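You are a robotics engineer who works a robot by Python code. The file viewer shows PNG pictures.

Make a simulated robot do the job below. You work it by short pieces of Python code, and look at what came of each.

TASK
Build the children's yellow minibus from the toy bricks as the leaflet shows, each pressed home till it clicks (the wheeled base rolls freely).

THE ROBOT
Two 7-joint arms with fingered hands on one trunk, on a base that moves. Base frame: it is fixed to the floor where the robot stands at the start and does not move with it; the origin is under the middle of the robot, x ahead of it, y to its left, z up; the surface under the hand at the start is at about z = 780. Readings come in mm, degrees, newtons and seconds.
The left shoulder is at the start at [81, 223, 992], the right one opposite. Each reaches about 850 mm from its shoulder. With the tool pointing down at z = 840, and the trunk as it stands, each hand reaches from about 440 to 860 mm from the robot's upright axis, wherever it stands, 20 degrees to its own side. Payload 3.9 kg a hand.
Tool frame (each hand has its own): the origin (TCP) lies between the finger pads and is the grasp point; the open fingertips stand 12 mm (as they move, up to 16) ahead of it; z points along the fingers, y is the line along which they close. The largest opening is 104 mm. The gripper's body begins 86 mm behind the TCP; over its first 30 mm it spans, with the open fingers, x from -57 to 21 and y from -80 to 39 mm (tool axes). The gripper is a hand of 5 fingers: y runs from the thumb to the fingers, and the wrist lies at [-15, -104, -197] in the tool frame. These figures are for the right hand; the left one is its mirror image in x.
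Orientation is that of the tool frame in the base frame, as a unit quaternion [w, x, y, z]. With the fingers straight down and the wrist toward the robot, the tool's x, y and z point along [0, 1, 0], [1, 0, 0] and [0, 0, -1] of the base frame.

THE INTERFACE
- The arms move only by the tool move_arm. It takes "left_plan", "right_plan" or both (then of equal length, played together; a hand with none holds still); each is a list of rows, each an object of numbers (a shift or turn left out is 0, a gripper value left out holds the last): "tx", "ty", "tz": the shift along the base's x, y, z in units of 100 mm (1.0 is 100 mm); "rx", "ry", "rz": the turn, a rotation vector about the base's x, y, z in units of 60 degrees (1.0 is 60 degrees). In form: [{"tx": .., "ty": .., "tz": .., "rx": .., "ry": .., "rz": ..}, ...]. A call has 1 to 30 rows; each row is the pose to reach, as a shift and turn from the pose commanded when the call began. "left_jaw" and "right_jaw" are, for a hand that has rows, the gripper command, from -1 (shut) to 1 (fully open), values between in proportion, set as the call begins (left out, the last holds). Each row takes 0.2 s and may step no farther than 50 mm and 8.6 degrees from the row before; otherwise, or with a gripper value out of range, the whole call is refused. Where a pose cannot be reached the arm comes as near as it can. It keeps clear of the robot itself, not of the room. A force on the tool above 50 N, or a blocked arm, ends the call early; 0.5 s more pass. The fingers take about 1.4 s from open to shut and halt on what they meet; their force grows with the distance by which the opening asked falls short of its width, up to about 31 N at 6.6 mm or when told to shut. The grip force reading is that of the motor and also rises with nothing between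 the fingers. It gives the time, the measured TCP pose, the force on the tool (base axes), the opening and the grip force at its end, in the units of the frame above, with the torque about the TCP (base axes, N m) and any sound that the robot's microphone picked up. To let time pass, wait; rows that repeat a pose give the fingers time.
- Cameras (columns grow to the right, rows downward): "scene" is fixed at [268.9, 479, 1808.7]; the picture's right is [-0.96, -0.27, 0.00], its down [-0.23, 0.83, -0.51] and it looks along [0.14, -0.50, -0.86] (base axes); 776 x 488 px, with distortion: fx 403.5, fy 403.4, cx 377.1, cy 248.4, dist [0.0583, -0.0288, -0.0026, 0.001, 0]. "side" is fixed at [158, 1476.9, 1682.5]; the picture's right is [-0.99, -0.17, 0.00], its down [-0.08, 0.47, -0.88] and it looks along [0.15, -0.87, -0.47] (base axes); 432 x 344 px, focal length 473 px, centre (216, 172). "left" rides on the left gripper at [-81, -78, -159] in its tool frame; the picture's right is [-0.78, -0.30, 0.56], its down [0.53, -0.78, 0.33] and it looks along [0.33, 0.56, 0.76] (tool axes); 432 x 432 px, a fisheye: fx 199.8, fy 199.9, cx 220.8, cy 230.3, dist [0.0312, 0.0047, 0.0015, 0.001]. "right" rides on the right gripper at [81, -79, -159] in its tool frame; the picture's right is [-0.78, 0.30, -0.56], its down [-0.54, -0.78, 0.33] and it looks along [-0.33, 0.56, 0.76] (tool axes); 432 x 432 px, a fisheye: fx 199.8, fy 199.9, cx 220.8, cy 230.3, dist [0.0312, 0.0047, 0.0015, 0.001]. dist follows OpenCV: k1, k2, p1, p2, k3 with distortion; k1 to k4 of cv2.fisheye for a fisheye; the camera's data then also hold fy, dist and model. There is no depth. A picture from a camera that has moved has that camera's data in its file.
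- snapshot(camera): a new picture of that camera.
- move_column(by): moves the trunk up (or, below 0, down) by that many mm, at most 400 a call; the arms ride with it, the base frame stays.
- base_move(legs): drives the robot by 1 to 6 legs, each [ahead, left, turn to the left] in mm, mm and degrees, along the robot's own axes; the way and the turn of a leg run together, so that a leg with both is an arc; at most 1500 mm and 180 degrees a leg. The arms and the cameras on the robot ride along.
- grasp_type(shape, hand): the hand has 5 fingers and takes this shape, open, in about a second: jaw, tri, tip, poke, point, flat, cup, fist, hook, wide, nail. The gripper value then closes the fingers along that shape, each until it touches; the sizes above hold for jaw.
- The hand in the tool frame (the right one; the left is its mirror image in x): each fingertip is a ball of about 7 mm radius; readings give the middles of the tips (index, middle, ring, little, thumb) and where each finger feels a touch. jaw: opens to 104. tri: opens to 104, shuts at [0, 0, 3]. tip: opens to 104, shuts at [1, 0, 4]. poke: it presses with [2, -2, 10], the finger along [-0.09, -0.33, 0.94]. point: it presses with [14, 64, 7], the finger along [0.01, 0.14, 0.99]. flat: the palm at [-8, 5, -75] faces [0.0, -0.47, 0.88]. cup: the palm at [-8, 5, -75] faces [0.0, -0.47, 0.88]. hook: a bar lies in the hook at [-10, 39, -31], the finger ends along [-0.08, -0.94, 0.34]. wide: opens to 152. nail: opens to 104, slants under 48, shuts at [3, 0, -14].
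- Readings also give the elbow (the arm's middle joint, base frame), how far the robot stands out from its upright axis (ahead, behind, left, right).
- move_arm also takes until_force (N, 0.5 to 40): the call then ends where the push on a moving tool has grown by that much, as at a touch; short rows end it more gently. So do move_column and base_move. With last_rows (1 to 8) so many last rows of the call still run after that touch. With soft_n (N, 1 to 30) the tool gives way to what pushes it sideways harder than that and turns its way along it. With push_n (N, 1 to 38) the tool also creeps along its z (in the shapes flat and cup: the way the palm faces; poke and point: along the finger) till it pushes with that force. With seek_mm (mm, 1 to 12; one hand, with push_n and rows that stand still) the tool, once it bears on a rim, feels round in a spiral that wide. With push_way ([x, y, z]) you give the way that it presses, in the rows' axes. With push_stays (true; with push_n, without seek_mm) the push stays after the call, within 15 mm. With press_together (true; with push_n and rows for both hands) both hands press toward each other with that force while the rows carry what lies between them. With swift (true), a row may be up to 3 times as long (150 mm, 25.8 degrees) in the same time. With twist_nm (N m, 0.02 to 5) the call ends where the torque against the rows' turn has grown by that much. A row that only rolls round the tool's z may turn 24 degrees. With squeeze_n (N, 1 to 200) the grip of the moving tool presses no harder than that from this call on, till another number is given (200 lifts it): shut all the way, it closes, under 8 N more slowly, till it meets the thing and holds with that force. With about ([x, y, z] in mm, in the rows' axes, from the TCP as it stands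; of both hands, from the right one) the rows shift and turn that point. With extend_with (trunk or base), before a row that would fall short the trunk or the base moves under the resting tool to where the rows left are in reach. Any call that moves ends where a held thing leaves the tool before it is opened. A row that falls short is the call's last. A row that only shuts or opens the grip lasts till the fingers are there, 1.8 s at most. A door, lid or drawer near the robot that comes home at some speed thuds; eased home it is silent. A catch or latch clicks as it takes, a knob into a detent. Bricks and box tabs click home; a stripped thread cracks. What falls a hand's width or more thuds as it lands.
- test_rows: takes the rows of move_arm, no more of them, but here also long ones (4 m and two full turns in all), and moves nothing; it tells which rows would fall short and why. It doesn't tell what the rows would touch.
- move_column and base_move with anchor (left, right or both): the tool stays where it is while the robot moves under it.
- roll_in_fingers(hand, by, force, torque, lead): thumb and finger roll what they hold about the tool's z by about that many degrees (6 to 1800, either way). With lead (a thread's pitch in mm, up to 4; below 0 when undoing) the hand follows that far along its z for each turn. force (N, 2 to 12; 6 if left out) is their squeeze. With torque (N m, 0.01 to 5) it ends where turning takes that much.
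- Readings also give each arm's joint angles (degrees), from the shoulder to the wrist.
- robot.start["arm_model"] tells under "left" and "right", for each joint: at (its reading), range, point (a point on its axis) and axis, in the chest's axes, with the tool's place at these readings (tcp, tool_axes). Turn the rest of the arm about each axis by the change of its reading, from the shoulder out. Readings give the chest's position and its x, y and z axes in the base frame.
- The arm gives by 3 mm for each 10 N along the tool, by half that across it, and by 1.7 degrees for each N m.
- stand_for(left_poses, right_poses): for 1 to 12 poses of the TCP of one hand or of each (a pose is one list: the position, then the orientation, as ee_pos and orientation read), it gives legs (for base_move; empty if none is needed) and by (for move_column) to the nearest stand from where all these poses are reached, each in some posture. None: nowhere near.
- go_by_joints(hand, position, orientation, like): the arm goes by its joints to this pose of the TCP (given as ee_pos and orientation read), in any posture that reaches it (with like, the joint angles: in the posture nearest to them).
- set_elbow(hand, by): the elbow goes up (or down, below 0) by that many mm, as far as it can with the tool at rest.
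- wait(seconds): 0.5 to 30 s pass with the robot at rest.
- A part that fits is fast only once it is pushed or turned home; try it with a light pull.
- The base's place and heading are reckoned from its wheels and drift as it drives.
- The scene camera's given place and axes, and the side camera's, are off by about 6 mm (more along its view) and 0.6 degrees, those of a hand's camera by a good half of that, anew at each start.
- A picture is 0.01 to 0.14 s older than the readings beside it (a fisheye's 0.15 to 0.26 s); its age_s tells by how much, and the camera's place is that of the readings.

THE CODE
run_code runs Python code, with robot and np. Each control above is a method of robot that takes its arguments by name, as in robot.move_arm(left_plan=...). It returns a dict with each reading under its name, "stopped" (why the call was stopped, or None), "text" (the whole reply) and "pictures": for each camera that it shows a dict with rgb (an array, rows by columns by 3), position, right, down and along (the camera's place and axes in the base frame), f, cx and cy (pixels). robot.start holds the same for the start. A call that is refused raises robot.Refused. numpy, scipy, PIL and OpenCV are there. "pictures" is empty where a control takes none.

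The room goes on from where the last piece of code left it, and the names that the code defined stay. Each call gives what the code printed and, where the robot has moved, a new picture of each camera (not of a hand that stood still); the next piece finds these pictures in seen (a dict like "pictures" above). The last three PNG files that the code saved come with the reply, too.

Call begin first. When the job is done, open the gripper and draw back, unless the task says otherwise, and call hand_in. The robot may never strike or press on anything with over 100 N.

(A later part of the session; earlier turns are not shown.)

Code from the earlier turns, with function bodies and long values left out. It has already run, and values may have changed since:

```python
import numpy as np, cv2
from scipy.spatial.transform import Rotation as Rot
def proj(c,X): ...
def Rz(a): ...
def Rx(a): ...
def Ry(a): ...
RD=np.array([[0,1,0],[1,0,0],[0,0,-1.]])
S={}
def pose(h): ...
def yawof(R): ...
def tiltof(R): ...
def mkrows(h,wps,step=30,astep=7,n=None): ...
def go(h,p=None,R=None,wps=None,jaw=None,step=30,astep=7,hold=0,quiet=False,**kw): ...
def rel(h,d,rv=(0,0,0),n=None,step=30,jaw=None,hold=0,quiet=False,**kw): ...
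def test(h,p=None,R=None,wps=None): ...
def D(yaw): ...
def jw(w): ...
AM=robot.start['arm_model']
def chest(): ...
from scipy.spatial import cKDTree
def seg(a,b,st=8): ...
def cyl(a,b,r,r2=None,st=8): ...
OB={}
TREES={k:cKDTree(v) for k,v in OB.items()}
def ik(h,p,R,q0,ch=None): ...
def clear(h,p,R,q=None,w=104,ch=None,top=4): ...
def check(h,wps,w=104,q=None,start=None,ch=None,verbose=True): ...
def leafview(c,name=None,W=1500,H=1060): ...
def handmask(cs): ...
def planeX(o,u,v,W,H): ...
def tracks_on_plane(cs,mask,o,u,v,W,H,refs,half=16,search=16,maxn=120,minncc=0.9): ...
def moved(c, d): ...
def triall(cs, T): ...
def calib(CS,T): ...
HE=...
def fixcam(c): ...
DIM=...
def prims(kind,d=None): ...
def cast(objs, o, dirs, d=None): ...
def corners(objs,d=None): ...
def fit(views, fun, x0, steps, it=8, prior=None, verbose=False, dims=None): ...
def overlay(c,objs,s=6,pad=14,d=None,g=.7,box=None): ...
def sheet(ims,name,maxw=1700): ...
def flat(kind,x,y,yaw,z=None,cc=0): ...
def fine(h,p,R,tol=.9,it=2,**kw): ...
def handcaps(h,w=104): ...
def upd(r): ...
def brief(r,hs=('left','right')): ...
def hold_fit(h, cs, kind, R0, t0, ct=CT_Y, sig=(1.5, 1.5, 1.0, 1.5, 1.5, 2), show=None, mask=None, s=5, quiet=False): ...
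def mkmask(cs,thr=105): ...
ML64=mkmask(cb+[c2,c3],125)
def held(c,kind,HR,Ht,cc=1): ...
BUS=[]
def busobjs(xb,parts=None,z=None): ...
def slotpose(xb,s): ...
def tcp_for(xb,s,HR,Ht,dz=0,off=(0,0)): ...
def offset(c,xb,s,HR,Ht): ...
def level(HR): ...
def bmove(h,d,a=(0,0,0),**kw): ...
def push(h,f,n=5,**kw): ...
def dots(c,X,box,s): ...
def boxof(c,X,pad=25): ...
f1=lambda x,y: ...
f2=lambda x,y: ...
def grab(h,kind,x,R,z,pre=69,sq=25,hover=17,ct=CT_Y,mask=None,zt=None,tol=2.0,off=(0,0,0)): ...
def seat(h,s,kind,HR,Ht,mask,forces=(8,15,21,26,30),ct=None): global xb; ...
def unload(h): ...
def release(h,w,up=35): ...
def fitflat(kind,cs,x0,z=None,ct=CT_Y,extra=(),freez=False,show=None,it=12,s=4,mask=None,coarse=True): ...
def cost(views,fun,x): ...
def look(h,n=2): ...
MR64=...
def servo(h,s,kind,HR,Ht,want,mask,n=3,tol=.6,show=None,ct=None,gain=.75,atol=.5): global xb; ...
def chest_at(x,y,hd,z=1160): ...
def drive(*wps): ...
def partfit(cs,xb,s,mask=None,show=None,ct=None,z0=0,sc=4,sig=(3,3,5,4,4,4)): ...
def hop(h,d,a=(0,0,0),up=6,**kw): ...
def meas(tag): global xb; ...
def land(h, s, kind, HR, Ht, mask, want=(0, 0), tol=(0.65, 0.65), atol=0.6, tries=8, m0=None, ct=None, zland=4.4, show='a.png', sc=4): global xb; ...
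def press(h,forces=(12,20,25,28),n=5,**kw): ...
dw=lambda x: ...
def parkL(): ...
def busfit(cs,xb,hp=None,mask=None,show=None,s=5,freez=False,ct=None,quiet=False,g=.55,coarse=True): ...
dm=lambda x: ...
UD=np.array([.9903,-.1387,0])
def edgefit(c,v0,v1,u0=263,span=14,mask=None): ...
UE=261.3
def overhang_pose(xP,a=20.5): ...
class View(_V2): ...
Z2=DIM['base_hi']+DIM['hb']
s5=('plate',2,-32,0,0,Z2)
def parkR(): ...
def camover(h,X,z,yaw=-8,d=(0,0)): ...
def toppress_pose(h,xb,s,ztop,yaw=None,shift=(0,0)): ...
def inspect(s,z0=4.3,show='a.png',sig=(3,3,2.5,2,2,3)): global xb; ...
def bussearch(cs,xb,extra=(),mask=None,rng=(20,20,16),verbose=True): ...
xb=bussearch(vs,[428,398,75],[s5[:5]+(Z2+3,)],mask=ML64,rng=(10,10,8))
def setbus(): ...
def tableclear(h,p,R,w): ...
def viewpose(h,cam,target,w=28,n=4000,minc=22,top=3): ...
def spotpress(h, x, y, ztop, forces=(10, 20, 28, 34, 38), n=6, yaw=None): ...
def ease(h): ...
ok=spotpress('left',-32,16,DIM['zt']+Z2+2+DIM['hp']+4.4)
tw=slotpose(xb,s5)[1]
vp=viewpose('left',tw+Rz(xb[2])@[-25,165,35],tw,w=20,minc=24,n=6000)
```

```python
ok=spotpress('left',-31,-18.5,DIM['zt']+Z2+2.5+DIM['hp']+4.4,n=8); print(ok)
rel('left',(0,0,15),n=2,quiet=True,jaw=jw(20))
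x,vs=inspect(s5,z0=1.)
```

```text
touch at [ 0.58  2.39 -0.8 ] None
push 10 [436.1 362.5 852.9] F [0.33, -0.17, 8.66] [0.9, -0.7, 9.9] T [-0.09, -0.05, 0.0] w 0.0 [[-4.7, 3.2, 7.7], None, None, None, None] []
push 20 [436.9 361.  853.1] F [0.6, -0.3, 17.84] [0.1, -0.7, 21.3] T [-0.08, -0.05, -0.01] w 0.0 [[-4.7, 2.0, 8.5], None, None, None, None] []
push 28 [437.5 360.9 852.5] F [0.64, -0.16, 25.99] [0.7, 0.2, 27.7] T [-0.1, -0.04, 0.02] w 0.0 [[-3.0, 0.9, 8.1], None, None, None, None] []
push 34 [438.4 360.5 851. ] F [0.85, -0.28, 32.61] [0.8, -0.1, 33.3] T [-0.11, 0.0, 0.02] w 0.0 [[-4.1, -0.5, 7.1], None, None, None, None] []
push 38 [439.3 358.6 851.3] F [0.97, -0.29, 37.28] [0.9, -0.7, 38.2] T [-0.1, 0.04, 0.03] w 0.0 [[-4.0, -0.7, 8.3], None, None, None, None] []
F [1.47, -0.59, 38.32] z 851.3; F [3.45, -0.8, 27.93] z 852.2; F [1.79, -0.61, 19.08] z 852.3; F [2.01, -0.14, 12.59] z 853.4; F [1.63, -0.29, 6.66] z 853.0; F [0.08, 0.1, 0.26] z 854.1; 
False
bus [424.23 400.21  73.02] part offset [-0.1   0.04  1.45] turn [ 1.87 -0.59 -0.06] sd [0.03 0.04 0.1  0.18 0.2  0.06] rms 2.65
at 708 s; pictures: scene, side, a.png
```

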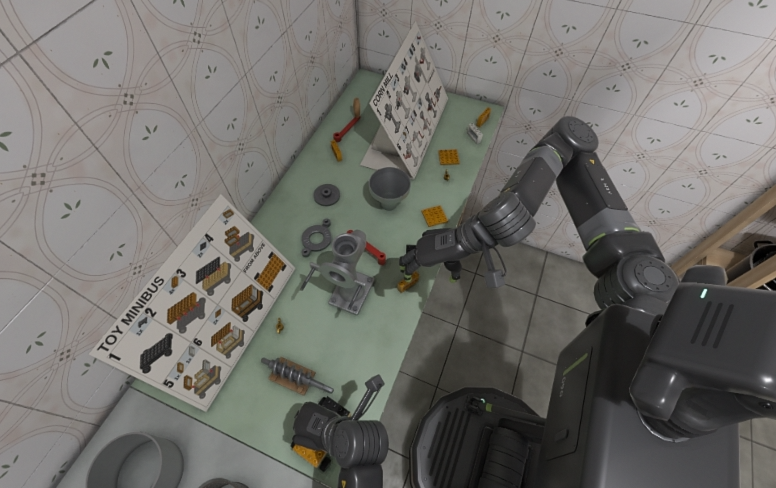

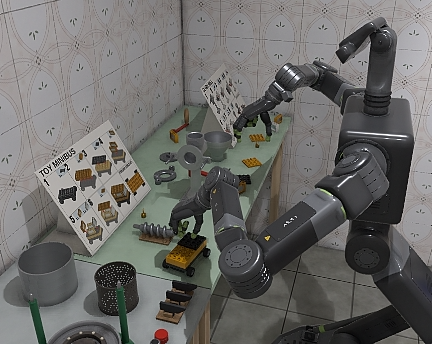

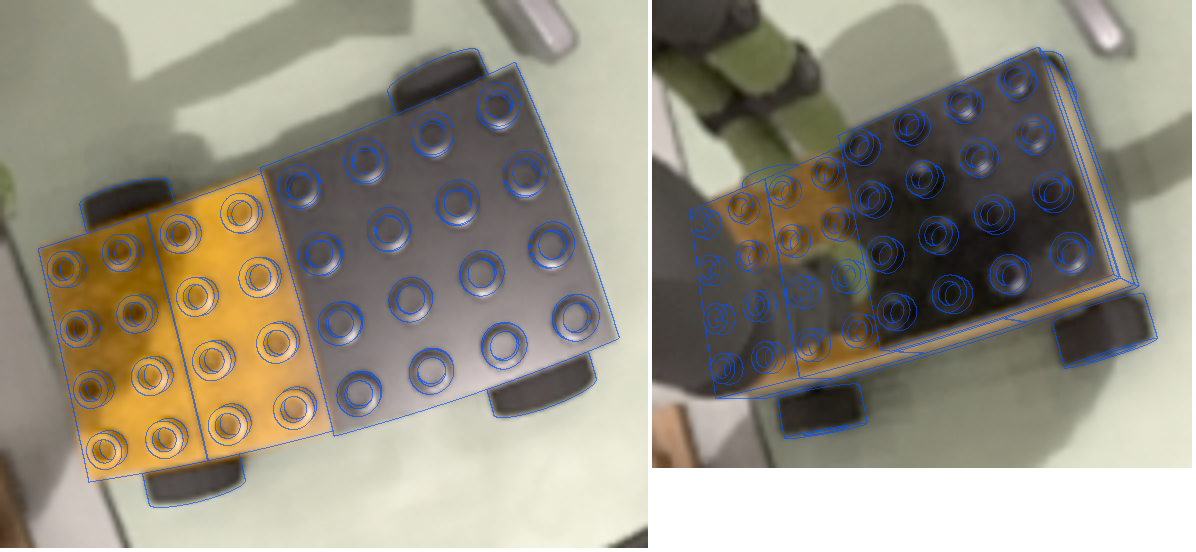

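```python
def spotpress(h,x,y,ztop,forces=(10,20,30,38),n=6,yaw=None,more=46):
    R=D(xb[2]-90 if yaw is None else yaw); m=1 if h=='left' else -1
    p=np.r_[xb[:2],ztop+12.3]+Rz(xb[2])@[x,y,0]+R@[3*m,0,0]
    cur=pose(h)[0]
    go(h,np.r_[p[:2],max(p[2]+14,min(cur[2],p[2]+40))],R,step=15,astep=6,jaw=-1,squeeze_n=12,quiet=True)
    go(h,p+[0,0,6],R,step=5,quiet=True); fine(h,p+[0,0,4.5],R,step=4,it=1)
    r=rel(h,(0,0,0),n=8,push_n=3,quiet=True); print('touch at',pose(h)[0]-p,r.get(h+'_touch'))
    ok=press(h,forces,n=n)
    for i in range(5):
        F=np.linalg.norm(S[h+'_force'])
        if ok or F>more-1.2: break
        r=rel(h,(0,0,-min(1.5,(more-F)*.3)),n=3,hold=3,quiet=True); print('more',pose(h)[0],r.get(h+'_mean force'),r.get(h+'_touch'),'click' in r['text'])
        ok='click' in r['text']
        if r['stopped']: break
    return ok
ok=spotpress('left',-32,2,DIM['zt']+Z2+1.5+DIM['hp']+4.4); print(ok)
ease('left')
```

```text
touch at [-2.11 -0.26 -1.6 ] None
push 10 [412.8 374.1 853. ] F [-1.23, 0.73, 8.68] [-1.0, -0.7, 8.9] T [0.03, 0.02, 0.02] w 0.0 [None, None, None, None, [0.5, -3.3, 6.1]] []
push 20 [411.6 372.7 853.5] F [-2.97, 1.15, 17.69] [-2.2, 1.0, 20.2] T [0.05, 0.13, 0.0] w 0.0 [None, None, None, None, [0.4, -4.3, 7.6]] []
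push 30 [412.2 373.8 852.1] F [-5.19, 1.44, 27.79] [-5.6, 1.9, 29.6] T [0.08, 0.24, -0.02] w 0.0 [None, None, None, None, [0.3, -4.7, 8.2]] ['heard: click']
True
F [-6.62, 2.01, 30.18] z 852.1; F [-2.04, 0.4, 17.88] z 852.2; F [-1.92, 0.98, 8.75] z 852.4; F [-1.17, -0.14, 4.59] z 852.5; F [-0.49, -0.29, -0.07] z 853.0;
at 727 s; pictures: scene, left, side
```

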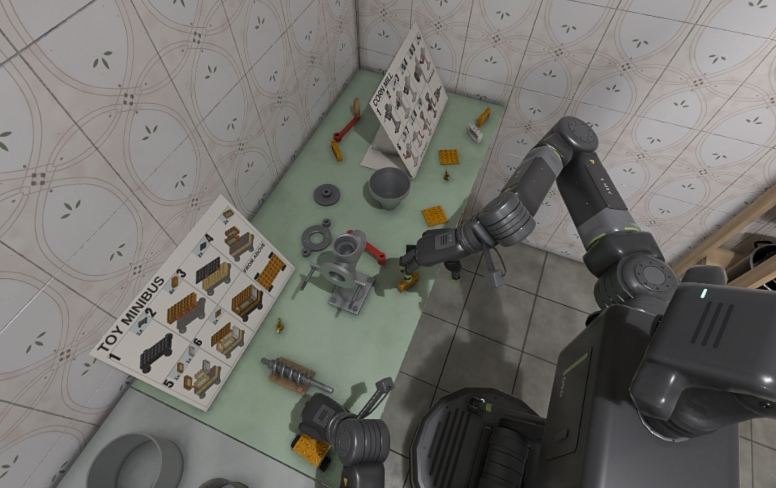

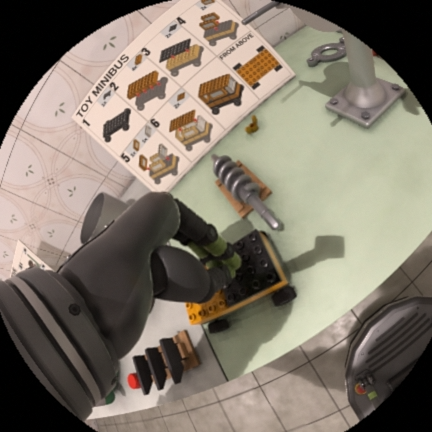

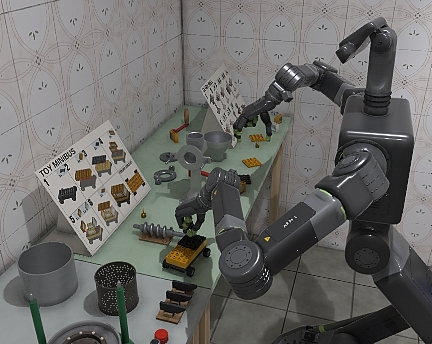

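```python
rel('left',(0,0,15),n=2,quiet=True,jaw=jw(60))
x,vs=inspect(s5,z0=0.5,show=None); BUS.append(s5); setbus()
go('left',(410,520,980),D(-25),step=30,quiet=True); parkL()
wps=[((250,-110,1000),D(0)),((280,-140,870),D(0))]
check('right',wps,w=90)
go('right',wps=wps,step=25,jaw=jw(90),quiet=True); e1=look('right')
go('right',(305,-128,825),D(3),step=15,quiet=True); e2=look('right')
xP=fitflat('plate',[e1,e2],[320,-127,11],ct=None,mask=MR64,show='a.png'); print('inside by',xP[:2]@UD[:2]-UE)
```

```text
bus [424.01 401.06  73.08] part offset [-0.26  0.32  1.75] turn [ 0.42 -1.51 -0.15] sd [0.03 0.04 0.09 0.17 0.21 0.06] rms 2.72
to [ 250. -110. 1000.] err 0 q [85, 96, -77, 131, 76, -62, 31] el [-131, -246, 1174] [('mill', ('idx', 106)), ('hopper', ('mid', 181)), ('bar', ('idx', 198))]
to [ 280. -140.  870.] err 0 q [73, 90, -91, 119, 58, -40, 36] el [-97, -251, 1160] [('bar', ('idx', 89)), ('hopper', ('lit', 102)), ('mill', ('idx', 137))]
plate [ 322.35 -122.85   12.01] sd [0.07 0.07 0.11] rms 1.43
inside by 74.9649088291306
at 742 s; pictures: scene, right, left, side, a.png
```

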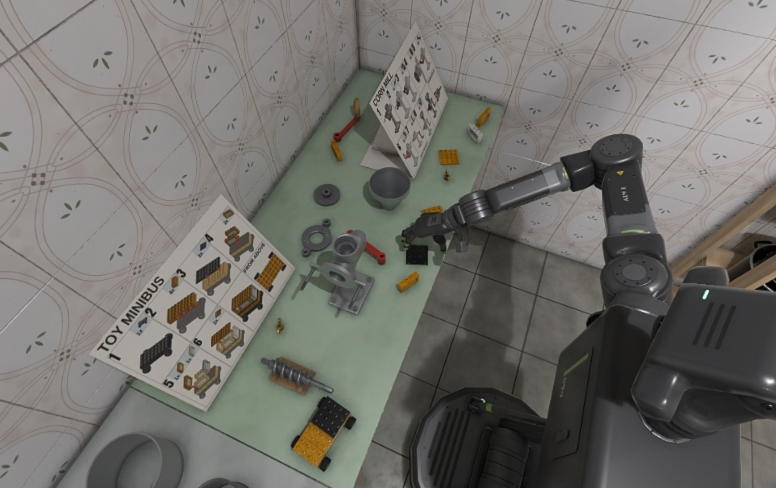

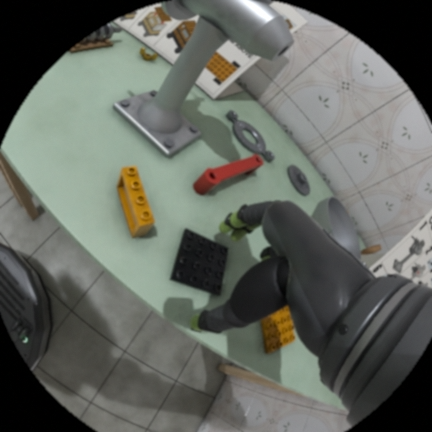

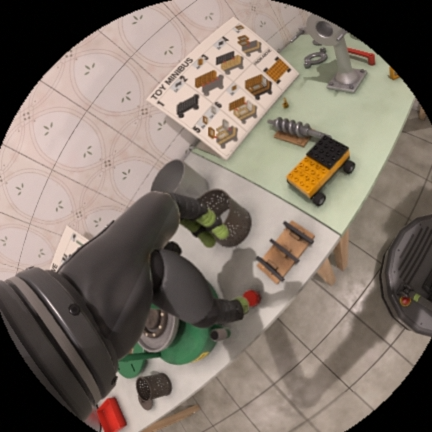

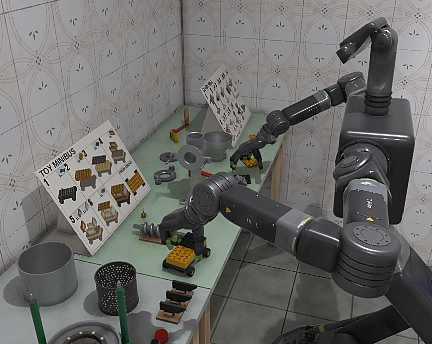

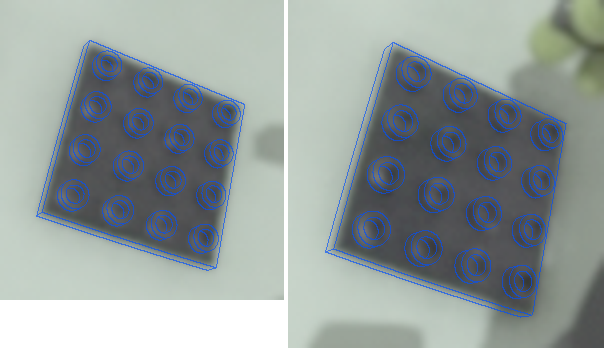

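```python
def to_edge(xP,ct,yawT=-1,final=8.3,h='right'):
    mask=MR64 if h=='right' else ML64
    y0=(xP[2]-yawT+45)%90-45+yawT; xP=np.array([xP[0],xP[1],y0]); R=D(y0)
    p=np.r_[xP[:2],0]-9*R[:,1]
    go(h,p+[0,0,820],R,step=12,astep=6,quiet=True,jaw=jw(90)); go(h,p+[0,0,803],R,step=8,quiet=True)
    c=look(h); xP=fitflat('plate',[c],xP,ct=ct,mask=mask); p=np.r_[xP[:2],0]-9*R[:,1]
    r=go(h,p+[0,0,794],R,step=3,until_force=2,quiet=True)
    if r['stopped']: return xP,False
    L=xP[:2]@UD[:2]-UE-24; wps=[]; P=np.r_[xP[:2],793.7]; N=max(int(L/2.6),2)
    for i in range(N+1):
        Ri=D(y0+(yawT-y0)*min(1,1.25*i/N)); 
        if i: P=P-Ri[:,1]*(L/N)/(Ri[:,1]@UD)
        wps.append((P-13.5*Ri[:,1],Ri))
    for k in range(0,len(wps),14):
        r=upd(robot.move_arm(**{h+'_plan':mkrows(h,wps[k:k+14],step=8)},until_force=3))
        if r['stopped']: brief(r,[h]); return xP,False
    yh=D(yawT)[:,1]
    for tgt in(None,12.5,final):
        if tgt:
            d=xP[:2]@UD[:2]-UE-tgt
            if d<1: continue
            rel(h,-d*yh+[0,0,793.5-pose(h)[0][2]],step=1.2,until_force=3,quiet=True)
        c=look(h); pe=c['tcp']+13.5*yh; xP=fitflat('plate',[c],[pe[0],pe[1],yawT],ct=ct,mask=mask,show='a.png',s=5,coarse=tgt is None)
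        t=c['R'].T@(np.r_[xP[:2],779.7]-c['tcp']); print('inside by %.1f'%(xP[:2]@UD[:2]-UE),'in tool',t)
        if abs(t[1]-13.7)>2.5 or abs(t[0])>7 or abs(xP[2]-yawT)>5: return xP,False
    rel(h,5*yh+[0,0,2],n=3,quiet=True); rel(h,(0,0,40),step=10,quiet=True)
    global e2
    e2=look(h); xP=fitflat('plate',[e2],xP,ct=ct,mask=mask,show='a.png',s=5); print('inside by %.1f'%(xP[:2]@UD[:2]-UE))
    return xP,True
xP,ok=to_edge(xP,None,final=8.0); print(ok)
```

```text
plate [ 323.41 -124.17   12.13] sd [0.1  0.07 0.17] rms 1.22
plate [ 269.92 -127.78    0.37] sd [0.28 0.09 0.24] rms 1.06
inside by 23.7 in tool [-1.   11.68 14.6 ]
plate [ 258.77 -126.94    0.71] sd [0.33 0.11 0.28] rms 1.19
inside by 12.6 in tool [-0.31 12.4  11.49]
plate [ 255.79 -126.24   -1.37] sd [0.34 0.11 0.28] rms 1.21
inside by 9.5 in tool [-0.04 14.25 14.91]
plate [ 256.39 -126.51   -1.43] sd [0.14 0.12 0.2 ] rms 1.73
inside by 10.1
True
at 762 s; pictures: scene, right, side, a.png
```

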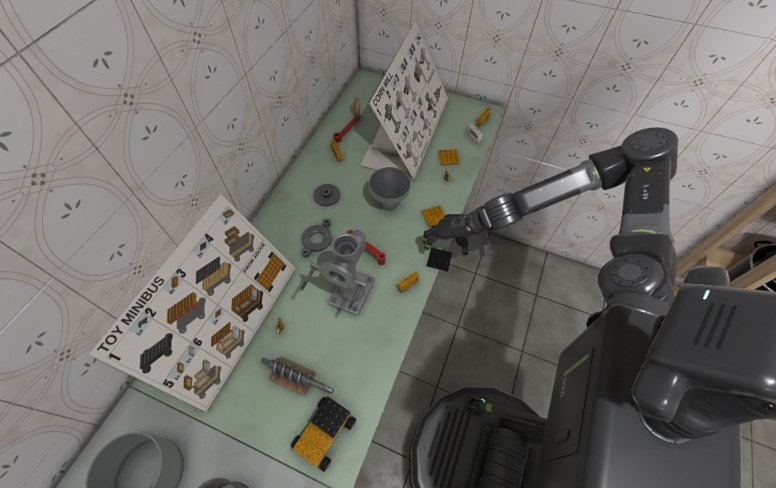

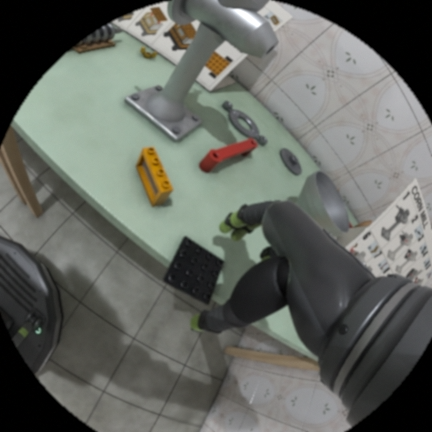

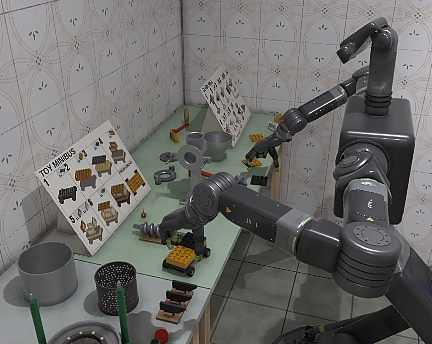

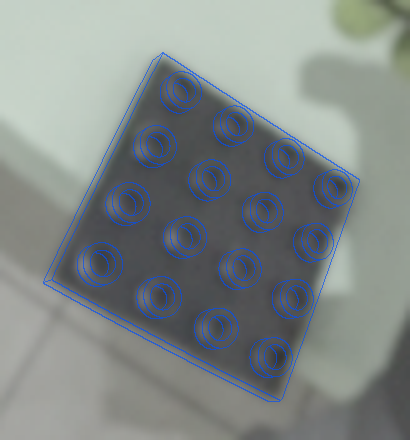

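```python
import inspect as _ins
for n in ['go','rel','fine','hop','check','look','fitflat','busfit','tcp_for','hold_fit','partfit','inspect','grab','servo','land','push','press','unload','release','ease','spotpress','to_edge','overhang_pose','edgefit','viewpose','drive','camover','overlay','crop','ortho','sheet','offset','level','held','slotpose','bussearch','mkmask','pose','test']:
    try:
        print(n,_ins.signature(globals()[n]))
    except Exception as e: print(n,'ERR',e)
print(xP, xb, BUS)
print(pose('right'))
print(DIM)
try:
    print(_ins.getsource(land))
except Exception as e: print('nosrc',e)
```

```text
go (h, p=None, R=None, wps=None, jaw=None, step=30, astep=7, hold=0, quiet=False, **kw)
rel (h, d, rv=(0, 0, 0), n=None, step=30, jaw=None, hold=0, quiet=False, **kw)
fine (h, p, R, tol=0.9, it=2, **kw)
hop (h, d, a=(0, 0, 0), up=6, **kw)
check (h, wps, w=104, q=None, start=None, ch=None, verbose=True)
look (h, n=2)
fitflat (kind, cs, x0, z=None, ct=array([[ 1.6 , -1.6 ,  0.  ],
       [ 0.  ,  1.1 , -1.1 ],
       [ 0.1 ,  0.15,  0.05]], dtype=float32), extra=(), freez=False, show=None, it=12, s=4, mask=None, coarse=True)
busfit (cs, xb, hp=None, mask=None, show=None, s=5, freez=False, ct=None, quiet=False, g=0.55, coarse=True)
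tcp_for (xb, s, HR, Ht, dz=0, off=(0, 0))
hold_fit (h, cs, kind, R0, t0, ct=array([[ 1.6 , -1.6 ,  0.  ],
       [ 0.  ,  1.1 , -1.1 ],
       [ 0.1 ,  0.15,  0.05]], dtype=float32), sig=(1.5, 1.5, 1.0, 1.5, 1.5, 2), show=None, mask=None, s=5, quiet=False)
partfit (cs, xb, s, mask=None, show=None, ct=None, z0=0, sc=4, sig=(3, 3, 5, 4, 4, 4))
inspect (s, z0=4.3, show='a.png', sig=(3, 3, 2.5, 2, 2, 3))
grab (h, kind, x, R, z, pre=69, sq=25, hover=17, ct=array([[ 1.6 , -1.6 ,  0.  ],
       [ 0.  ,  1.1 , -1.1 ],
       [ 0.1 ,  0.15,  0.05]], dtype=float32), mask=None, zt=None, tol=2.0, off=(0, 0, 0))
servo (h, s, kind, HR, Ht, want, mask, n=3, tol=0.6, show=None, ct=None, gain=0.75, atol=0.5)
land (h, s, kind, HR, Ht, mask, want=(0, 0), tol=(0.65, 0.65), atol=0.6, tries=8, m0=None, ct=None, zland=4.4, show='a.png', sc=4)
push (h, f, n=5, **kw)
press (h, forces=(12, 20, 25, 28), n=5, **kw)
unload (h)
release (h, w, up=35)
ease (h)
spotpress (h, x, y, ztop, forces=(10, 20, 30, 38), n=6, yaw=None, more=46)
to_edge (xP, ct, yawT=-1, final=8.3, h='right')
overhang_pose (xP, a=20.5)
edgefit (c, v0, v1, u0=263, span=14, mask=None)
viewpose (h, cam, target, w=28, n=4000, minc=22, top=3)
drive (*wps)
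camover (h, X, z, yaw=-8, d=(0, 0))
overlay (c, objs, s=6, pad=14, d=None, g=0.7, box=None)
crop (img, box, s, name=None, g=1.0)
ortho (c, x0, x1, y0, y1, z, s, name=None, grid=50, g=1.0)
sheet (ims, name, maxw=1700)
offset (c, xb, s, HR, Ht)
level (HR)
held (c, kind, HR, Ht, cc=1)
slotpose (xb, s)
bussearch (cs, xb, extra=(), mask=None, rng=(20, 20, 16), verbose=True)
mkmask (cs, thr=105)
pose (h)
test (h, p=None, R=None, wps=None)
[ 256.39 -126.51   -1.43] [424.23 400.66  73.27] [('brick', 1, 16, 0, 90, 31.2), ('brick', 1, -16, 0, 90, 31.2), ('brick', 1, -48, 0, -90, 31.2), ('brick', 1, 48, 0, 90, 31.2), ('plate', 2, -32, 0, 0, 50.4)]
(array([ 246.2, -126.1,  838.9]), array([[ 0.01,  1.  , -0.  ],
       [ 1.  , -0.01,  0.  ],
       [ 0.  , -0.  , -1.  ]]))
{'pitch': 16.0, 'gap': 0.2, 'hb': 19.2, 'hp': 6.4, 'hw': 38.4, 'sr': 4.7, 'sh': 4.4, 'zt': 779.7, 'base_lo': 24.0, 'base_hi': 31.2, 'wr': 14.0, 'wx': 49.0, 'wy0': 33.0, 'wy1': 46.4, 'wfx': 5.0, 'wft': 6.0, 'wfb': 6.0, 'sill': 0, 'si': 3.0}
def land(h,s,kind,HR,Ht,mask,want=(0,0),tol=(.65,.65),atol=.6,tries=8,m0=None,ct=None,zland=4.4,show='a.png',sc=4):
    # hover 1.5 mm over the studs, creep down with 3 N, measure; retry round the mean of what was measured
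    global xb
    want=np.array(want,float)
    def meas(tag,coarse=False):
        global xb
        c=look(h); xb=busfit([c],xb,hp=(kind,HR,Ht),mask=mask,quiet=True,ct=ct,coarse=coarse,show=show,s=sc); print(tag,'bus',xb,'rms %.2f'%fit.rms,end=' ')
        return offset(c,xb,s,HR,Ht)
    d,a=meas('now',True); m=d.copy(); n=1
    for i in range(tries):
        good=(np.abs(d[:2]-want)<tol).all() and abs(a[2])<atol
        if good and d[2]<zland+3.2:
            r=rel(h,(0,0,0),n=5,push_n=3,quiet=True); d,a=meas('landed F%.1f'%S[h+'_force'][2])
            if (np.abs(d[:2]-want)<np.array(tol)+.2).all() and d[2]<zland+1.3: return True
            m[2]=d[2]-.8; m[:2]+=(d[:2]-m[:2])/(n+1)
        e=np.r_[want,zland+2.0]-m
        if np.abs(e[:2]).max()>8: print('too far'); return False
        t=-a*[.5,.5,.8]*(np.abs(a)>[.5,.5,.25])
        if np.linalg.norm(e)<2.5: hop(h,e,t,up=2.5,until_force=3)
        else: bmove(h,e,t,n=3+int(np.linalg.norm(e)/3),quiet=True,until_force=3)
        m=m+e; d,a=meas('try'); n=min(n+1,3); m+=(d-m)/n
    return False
at 762 s; pictures: none, as the robot has not moved
```

```python
p,R=overhang_pose(xP,21.5)
print(p,yawof(R))
wps=[(p+[-15,0,860],D(45)),(p+[0,0,840],R)]
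check('right',wps,w=76)
go('right',wps=wps,jaw=jw(76),step=15,astep=7)
e3=look('right'); xP=fitflat('plate',[e3,e2],xP,ct=None,mask=MR64,show='a.png',s=5)
p,R=overhang_pose(xP,21.5)
go('right',p+[0,0,803],R,step=6,quiet=True,until_force=3); fine('right',p+[0,0,800],R,step=4,it=1,until_force=3)
e4=look('right'); xP4=fitflat('plate',[e4],xP,ct=None,mask=MR64,show='b.png',s=5,coarse=False)
print('in tool',e4['R'].T@(np.r_[xP4[:2],779.7]-e4['tcp']), 'inside',xP4[:2]@UD[:2]-UE)
```

```text
[ 234.89 -125.98    0.  ] 88.57122787479511
to [ 219.89 -125.98  860.  ] err 0 q [61, 94, -81, 113, 114, -40, -52] el [-121, -247, 1173] [('bar', ('idx', 119)), ('hopper', ('lit', 134)), ('mill', ('idx', 166))]
to [ 234.89 -125.98  840.  ] err 0 q [63, 78, -79, 93, 122, -71, -94] el [-41, -247, 1130] [('hopper', ('wrist', 132)), ('bar', ('lit', 136)), ('mill', ('palm', 163))]
R [ 235.5 -127.1  837.1] yaw 88.4 tilt 0.2 F [-0.6, -0.1, -0.2] T [0.02, 0.02, -0.02] w 76.2 gf 0.1 q [62, 78, -78, 93, 122, -71, -94] el [-39, -253, 1130] 
plate [ 256.38 -126.53   -1.38] sd [0.13 0.1  0.18] rms 1.68
plate [ 255.23 -125.67   -1.82] sd [0.39 0.38 0.73] rms 1.08
in tool [-21.19  -1.8   20.46] inside 8.888829142292138
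at 768 s; pictures: scene, right, side, a.png, b.png
```

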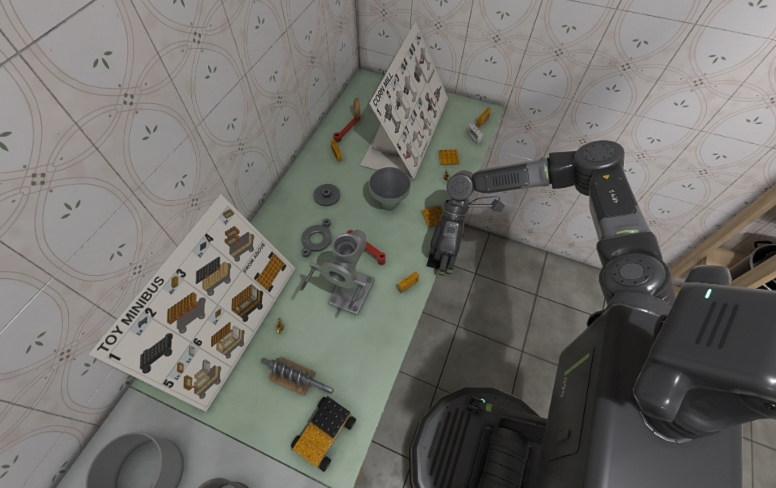

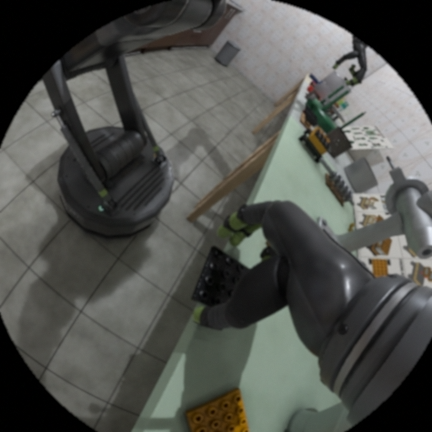

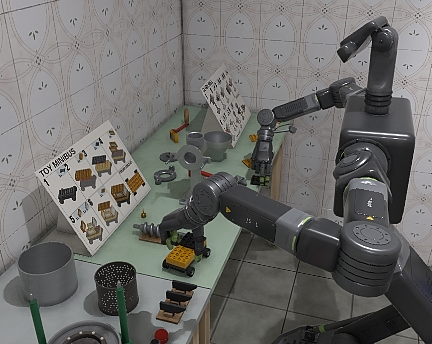

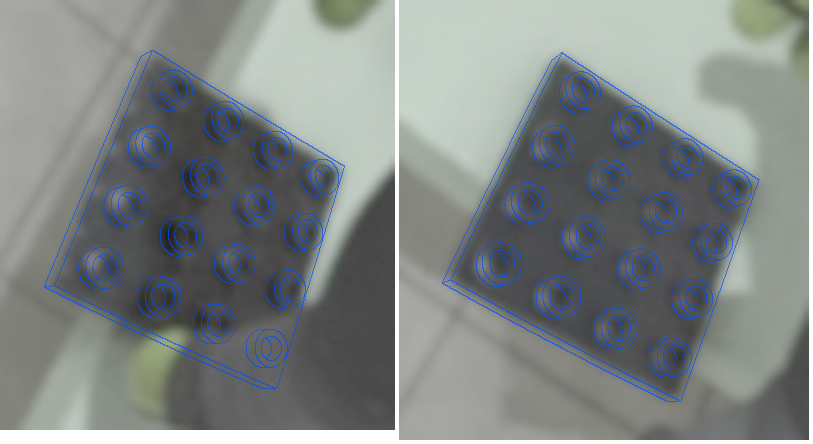

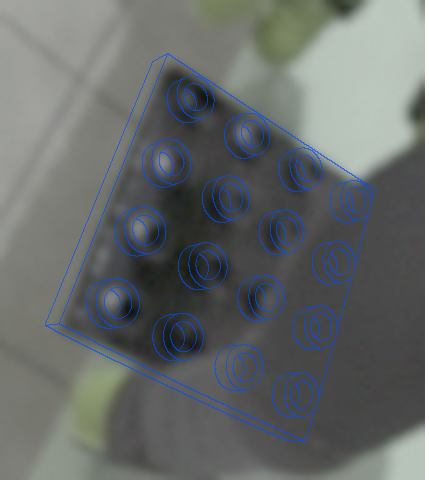

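```python
r=go('right',np.r_[p[:2],786.6],R,step=1.5,until_force=2)
e5=look('right'); xP5=fitflat('plate',[e5],xP,ct=None,mask=MR64,show='b.png',s=5,coarse=False)
tt=e5['R'].T@(np.r_[xP5[:2],779.7]-e5['tcp']); print('in tool',tt,'prior',e5['R'].T@(np.r_[xP[:2],779.7]-e5['tcp']),S.get('right_touch'),r['stopped'])
```

```text
R [ 235.7 -128.   787.4] yaw 88.7 tilt 0.0 F [0.7, 0.1, -0.1] T [0.01, -0.01, 0.0] w 76.2 gf 0.0 q [57, 75, -79, 88, 122, -66, -99] el [-27, -245, 1111] 
plate [ 255.3  -126.52   -1.6 ] sd [0.29 0.36 0.6 ] rms 1.22
in tool [-20.21   2.21   7.96] prior [-21.3    2.22   7.96] None None
at 771 s; pictures: scene, right, side, b.png
```

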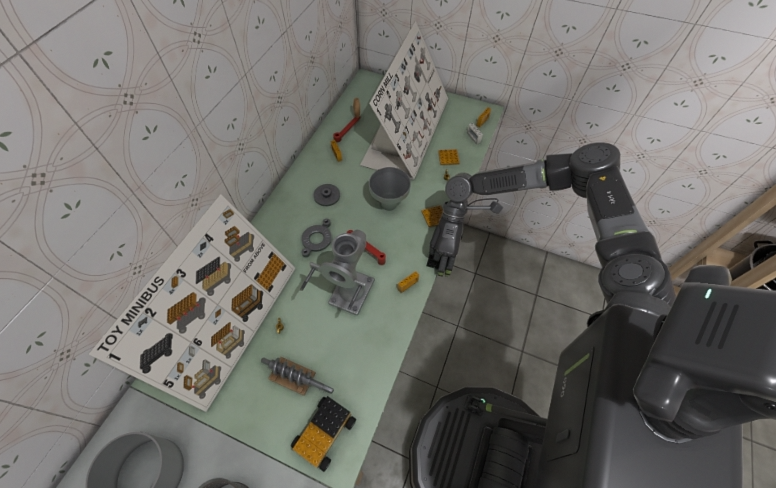

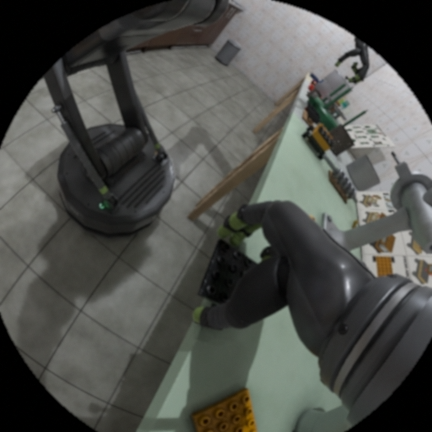

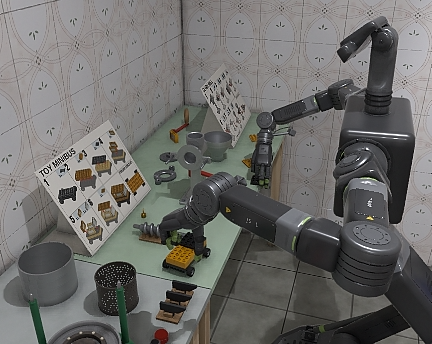

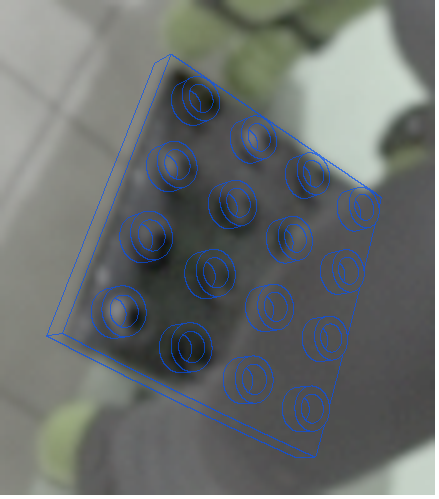

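```python
r=rel('right',R@np.array([-0.2,1.8,1.4]),n=3,until_force=2)
e5=look('right'); tpre=e5['R'].T@(np.r_[xP[:2],779.7]-e5['tcp']); print('prior in tool',tpre,S['right_force'])
if 5.3<tpre[2]<7.4 and abs(tpre[0])<22.6 and not r['stopped']:
    rel('right',(0,0,0),n=1,jaw=jw(68),quiet=True)
    rel('right',(0,0,0),n=1,jaw=-1,squeeze_n=7); rel('right',(0,0,0),n=3)
    rel('right',(0,0,0),n=3,jaw=-1,squeeze_n=12)
    print(S.get('right_touch'))
    e6=look('right'); HR,Ht=hold_fit('right',[e6],'plate',np.diag([1,-1,-1.]),np.array([tpre[0],-1.3,tpre[2]]),ct=None,mask=MR64,show='a.png')
```

```text
R [ 234.5 -126.9  784.5] yaw 88.7 tilt 0.0 F [0.1, -0.1, 0.3] T [-0.04, -0.01, 0.0] w 76.2 gf 0.0 q [56, 75, -79, 89, 121, -66, -99] el [-26, -242, 1109] 
prior in tool [-21.7    0.39   5.42] [0.6, 0.1, -0.4]
R [ 234.4 -127.   784.4] yaw 88.7 tilt 0.0 F [0.04, 0.11, 0.0] T [-0.03, -0.02, -0.02] w 59.1 gf 7.0 q [56, 75, -79, 89, 122, -66, -99] el [-26, -242, 1109] touch [[9.5, 30.0, 4.1], [-9.9, 31.7, 5.0], None, None, [-0.1, -32.4, 2.8]]
R [ 234.4 -127.   784.5] yaw 88.7 tilt 0.0 F [0.13, -0.15, 0.0] T [-0.02, 0.01, 0.01] w 58.4 gf 6.5 q [56, 75, -79, 89, 122, -66, -99] el [-26, -242, 1109] touch [[9.0, 29.9, 3.7], [-9.4, 30.6, 3.5], None, None, [-0.4, -32.8, 3.3]]
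R [ 234.3 -127.1  784.4] yaw 88.7 tilt 0.0 F [-0.4, -0.06, -0.26] T [-0.02, -0.02, 0.01] w 57.6 gf 12.1 q [56, 75, -79, 89, 122, -66, -99] el [-26, -242, 1109] touch [[7.7, 29.6, 3.9], [-8.2, 29.7, 5.0], None, None, [1.6, -33.7, 2.5]]
[[7.7, 29.6, 3.9], [-8.2, 29.7, 5.0], None, None, [1.6, -33.7, 2.5]]
in hand t [-22.49  -1.71   5.33] up [ -0.97   0.05 -57.29] x axis angle -0.53 sd [0.5  0.53 0.78 0.98 1.2  0.68] rms 1.17
at 777 s; pictures: scene, right, side, a.png
```

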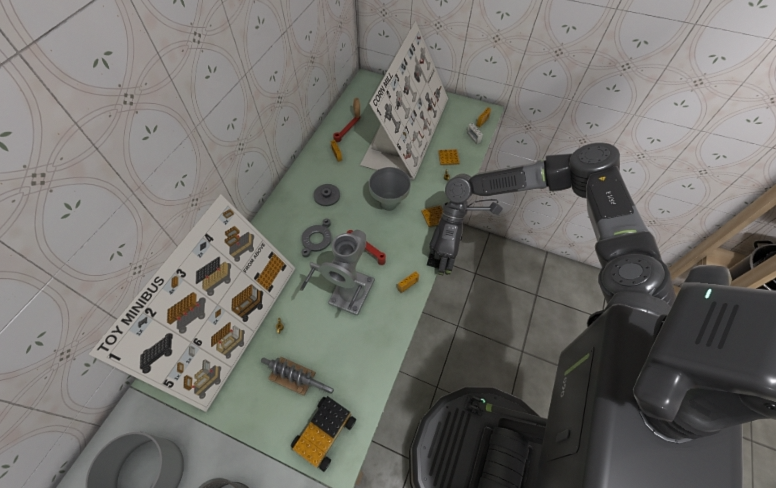

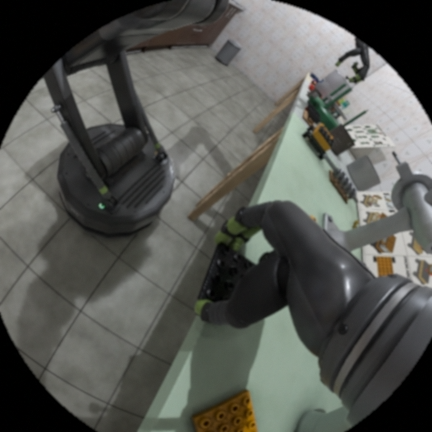

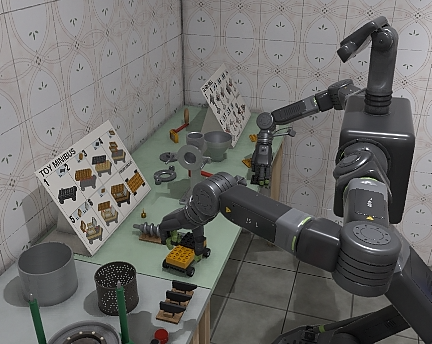

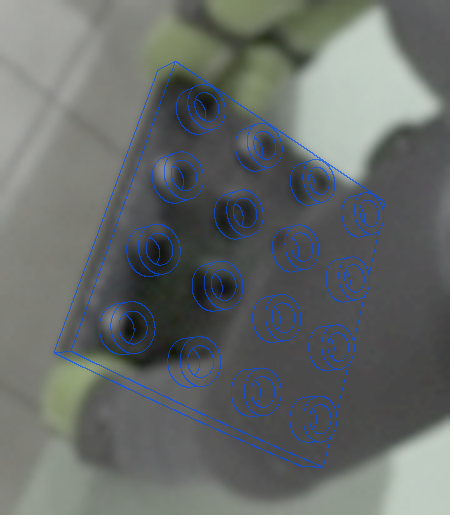

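```python
r=rel('right',(0,0,12),n=6)
if not r['stopped']:
    r=rel('right',(0,0,50),n=8)
    e7=look('right'); HR,Ht=hold_fit('right',[e7],'plate',np.diag([1,-1,-1.]),np.array([-21.8,-1.5,5.4]),ct=None,mask=MR64,show='a.png')
    s=('plate',2,32,0,0,Z2)
    pT,RT=tcp_for(xb,s,level(HR),Ht,dz=40,off=(6,0)); print(pT,yawof(RT))
    wps=[((240,-80,900),D(60)),((290,120,930),D(20)),((370,330,920),D(-10)),(pT+[0,0,25],RT),(pT,RT)]
    check('right',wps,w=64); test('right',wps=wps)
```

```text
R [ 237.6 -126.8  797. ] yaw 88.7 tilt 0.0 F [-0.4, 0.7, 0.4] T [0.01, 0.01, -0.01] w 57.5 gf 11.9 q [57, 76, -78, 90, 121, -67, -98] el [-28, -247, 1115] touch [[8.4, 30.5, 4.2], [-7.9, 31.1, 3.7], None, None, [0.8, -32.7, 3.5]]
R [ 236.1 -128.6  846.2] yaw 88.7 tilt 0.0 F [0.1, 0.7, -0.5] T [0.01, -0.01, -0.02] w 57.5 gf 11.4 q [61, 78, -75, 94, 121, -72, -93] el [-40, -252, 1128] touch [[8.2, 30.2, 3.5], [-8.7, 30.2, 4.0], None, None, [1.1, -33.1, 2.9]]
in hand t [-20.29  -2.37   5.06] up [ -0.11   0.61 -57.3 ] x axis angle -0.32 sd [0.45 0.44 0.7  0.8  1.01 0.38] rms 1.35
[443.38 455.76 875.16] -17.05437045445916
to [240. -80. 900.] err 0 q [63, 88, -73, 113, 114, -53, -54] el [-87, -252, 1158] [('mill', ('palm', 136)), ('bar', ('mid', 146)), ('hopper', ('wrist', 164))]
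to [290. 120. 930.] err 0 q [67, 55, -72, 136, 50, -74, 52] el [76, -205, 1088] [('mill', ('mid', 66)), ('bar', ('mid', 153)), ('auger', ('idx', 210))]
to [370. 330. 920.] err 0 q [71, 2, -79, 102, 32, -105, 87] el [232, 39, 1052] [('mill', ('mid', 57)), ('bus', ('idx', 61)), ('auger', ('mid', 90))]
to [443.38 455.76 900.16] err 5 q [81, -23, -90, 58, 42, -88, 92] el [232, 181, 1111] [('bus', ('idx', 41)), ('other', ('thumb', 80)), ('auger', ('mid', 91))]
to [443.38 455.76 875.16] err 6 q [77, -23, -90, 57, 38, -86, 92] el [228, 181, 1091] [('bus', ('idx', 16)), ('other', ('thumb', 69)), ('auger', ('mid', 118))]
at 781 s; pictures: scene, right, side, a.png
```

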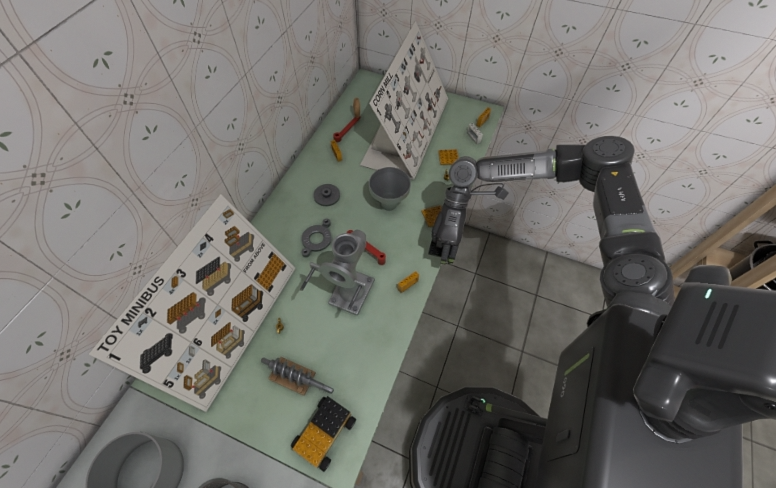

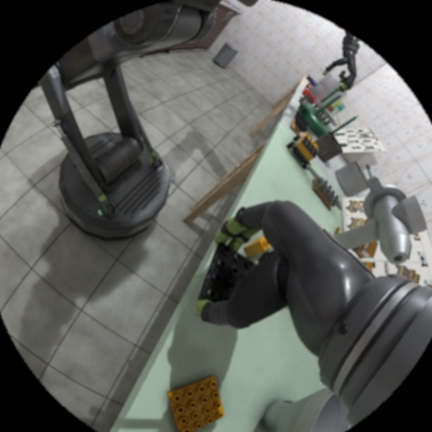

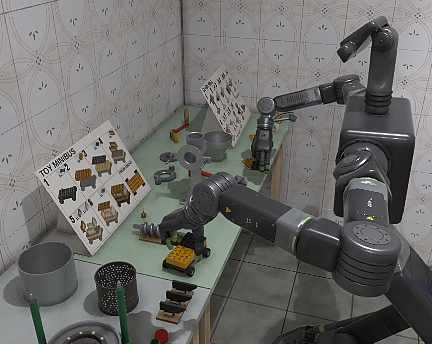

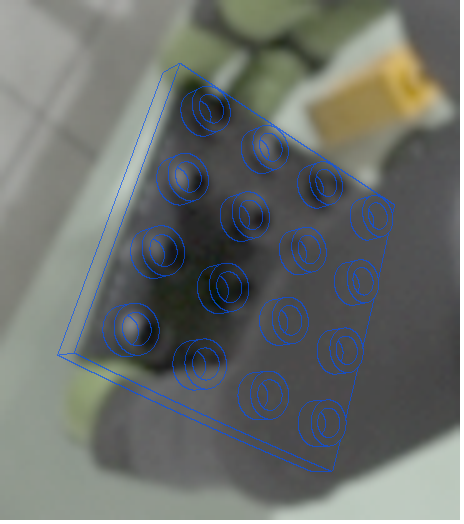

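```python
Ht=np.array([-21.8,-1.7,5.3]); HR=level(HR)
pT,RT=tcp_for(xb,s,HR,Ht,dz=40,off=(6,0))
pL,_=tcp_for(xb,s,HR,Ht,dz=3)
wps=[((240,-80,900),D(60)),((290,120,930),D(20)),((370,330,920),D(-10)),(pT+[0,0,25],RT),(pT,RT),(pL,RT)]
print(test('right',wps=wps))
print(AM['right']['range'])
print(S['left_ee_pos'] if 'left_ee_pos' in S else list(S.keys()))
```

```text
right hand would fall short: row 17, 18, 19 (row 17: joint 2 at its end (1 is at the shoulder); short by 11.0 mm and 1.0 degrees; the last pose is in reach with the trunk moved by -50.0 mm; with extend_with the robot looks for a place from which the rows are in reach)
right fingertips at the last pose, as now bent (base frame): [[476.0, 451.0, 835.0], [471.0, 436.0, 835.0], [428.0, 432.0, 905.0], [424.0, 420.0, 909.0], [404.0, 465.0, 836.0]]
[[-66.0, 170.0], [-23.0, 147.0], [-147.0, 147.0], [2.0, 144.0], [-164.0, 164.0], [-115.0, 115.0], [-172.0, 172.0]]
[369.7, 637.1, 1009.7]
at 781 s; pictures: scene, side
```

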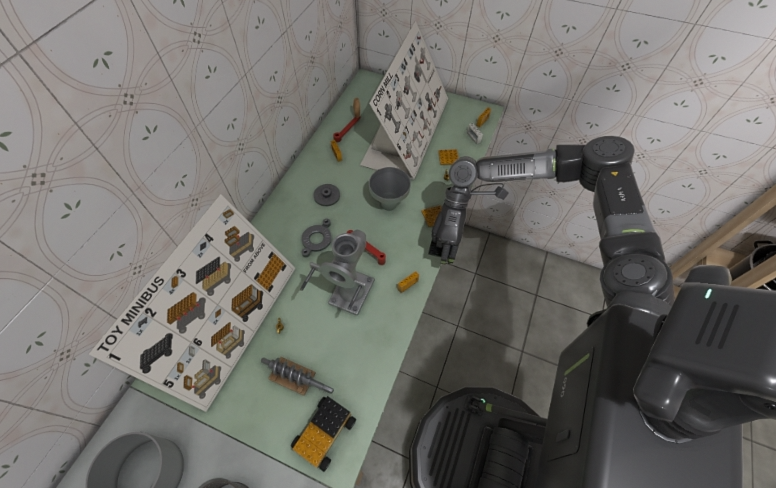

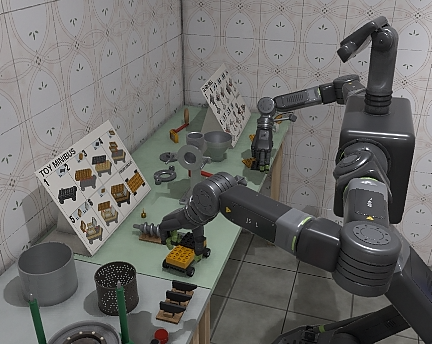

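```python
go('right',wps=[((235,-100,900),D(60)),((250,-20,940),D(15))],step=18,astep=6)
check('left',[((290,640,1060),D(-30))]); go('left',(290,640,1060),D(-30),step=30)
r=upd(robot.base_move(legs=[[0,90,0]])); brief(r); print(S['robot x, y, heading'])
wps=[((290,170,935),D(5)),((370,330,920),D(-10)),(pT+[0,0,25],RT),(pT,RT),(pL,RT)]
print(test('right',wps=wps)); check('right',wps,w=64)
```

```text
R [249.3 -17.7 941.8] yaw 14.6 tilt 0.4 F [0.0, -0.1, -0.5] T [-0.04, -0.01, 0.0] w 57.1 gf 11.6 q [63, 86, -67, 138, 63, -56, 36] el [-78, -251, 1154] touch [[8.0, 29.7, 3.9], [-8.4, 30.2, 3.9], None, None, [0.3, -33.2, 3.1]]
to [ 290.  640. 1060.] err 0 q [65, 113, -50, 130, 107, -57, -1] el [-65, 837, 1230] [('press', ('lit', 148)), ('other', ('idx', 171)), ('bus', ('idx', 218))]
L [ 290.1  641.1 1061.3] yaw -29.6 tilt 0.3 F [-0.3, -0.3, -0.5] T [0.02, -0.02, -0.03] w 58.5 gf 0.2 q [64, 114, -49, 130, 108, -56, -1] el [-66, 831, 1236] 
L [ 302.1  730.2 1060.7] yaw -29.6 tilt 0.3 F [0.0, -0.2, 0.0] T [-0.01, 0.01, 0.01] w 58.5 gf 0.0 q [64, 114, -49, 130, 108, -56, -1] el [-51, 922, 1240] 
R [261.5  71.5 942.8] yaw 14.8 tilt 0.0 F [0.6, 0.9, 0.1] T [0.0, 0.03, -0.01] w 56.7 gf 12.4 q [63, 86, -67, 138, 64, -56, 36] el [-68, -164, 1155] touch [[8.3, 30.6, 3.7], [-8.0, 29.8, 4.1], None, None, [-0.5, -32.6, 2.4]]
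[-54.2, 384.6, -7.7]
every row is in reach
right fingertips at the last pose, as now bent (base frame): [[479.0, 448.0, 833.0], [473.0, 431.0, 833.0], [430.0, 427.0, 903.0], [426.0, 416.0, 907.0], [406.0, 461.0, 834.0]]
to [290. 170. 935.] err 0 q [65, 60, -69, 140, 46, -82, 65] el [63, -128, 1094] [('mill', ('mid', 76)), ('bus', ('idx', 183)), ('auger', ('idx', 184))]
to [370. 330. 920.] err 0 q [70, 18, -77, 116, 34, -104, 85] el [218, 41, 1051] [('bus', ('idx', 61)), ('mill', ('mid', 68)), ('auger', ('mid', 90))]
to [443.19 457.4  900.4 ] err 0 q [72, -8, -79, 80, 30, -99, 87] el [247, 187, 1060] [('bus', ('mid', 41)), ('other', ('thumb', 79)), ('auger', ('mid', 91))]
to [443.19 457.4  875.4 ] err 0 q [70, -8, -81, 78, 29, -96, 88] el [243, 187, 1049] [('bus', ('mid', 17)), ('other', ('thumb', 68)), ('auger', ('mid', 120))]
to [441.46 451.65 838.4 ] err 0 q [67, -7, -84, 77, 26, -93, 89] el [236, 182, 1032] [('bus', ('thumb', -8)), ('other', ('thumb', 60)), ('auger', ('mid', 103))]
at 788 s; pictures: scene, right, left, side
```

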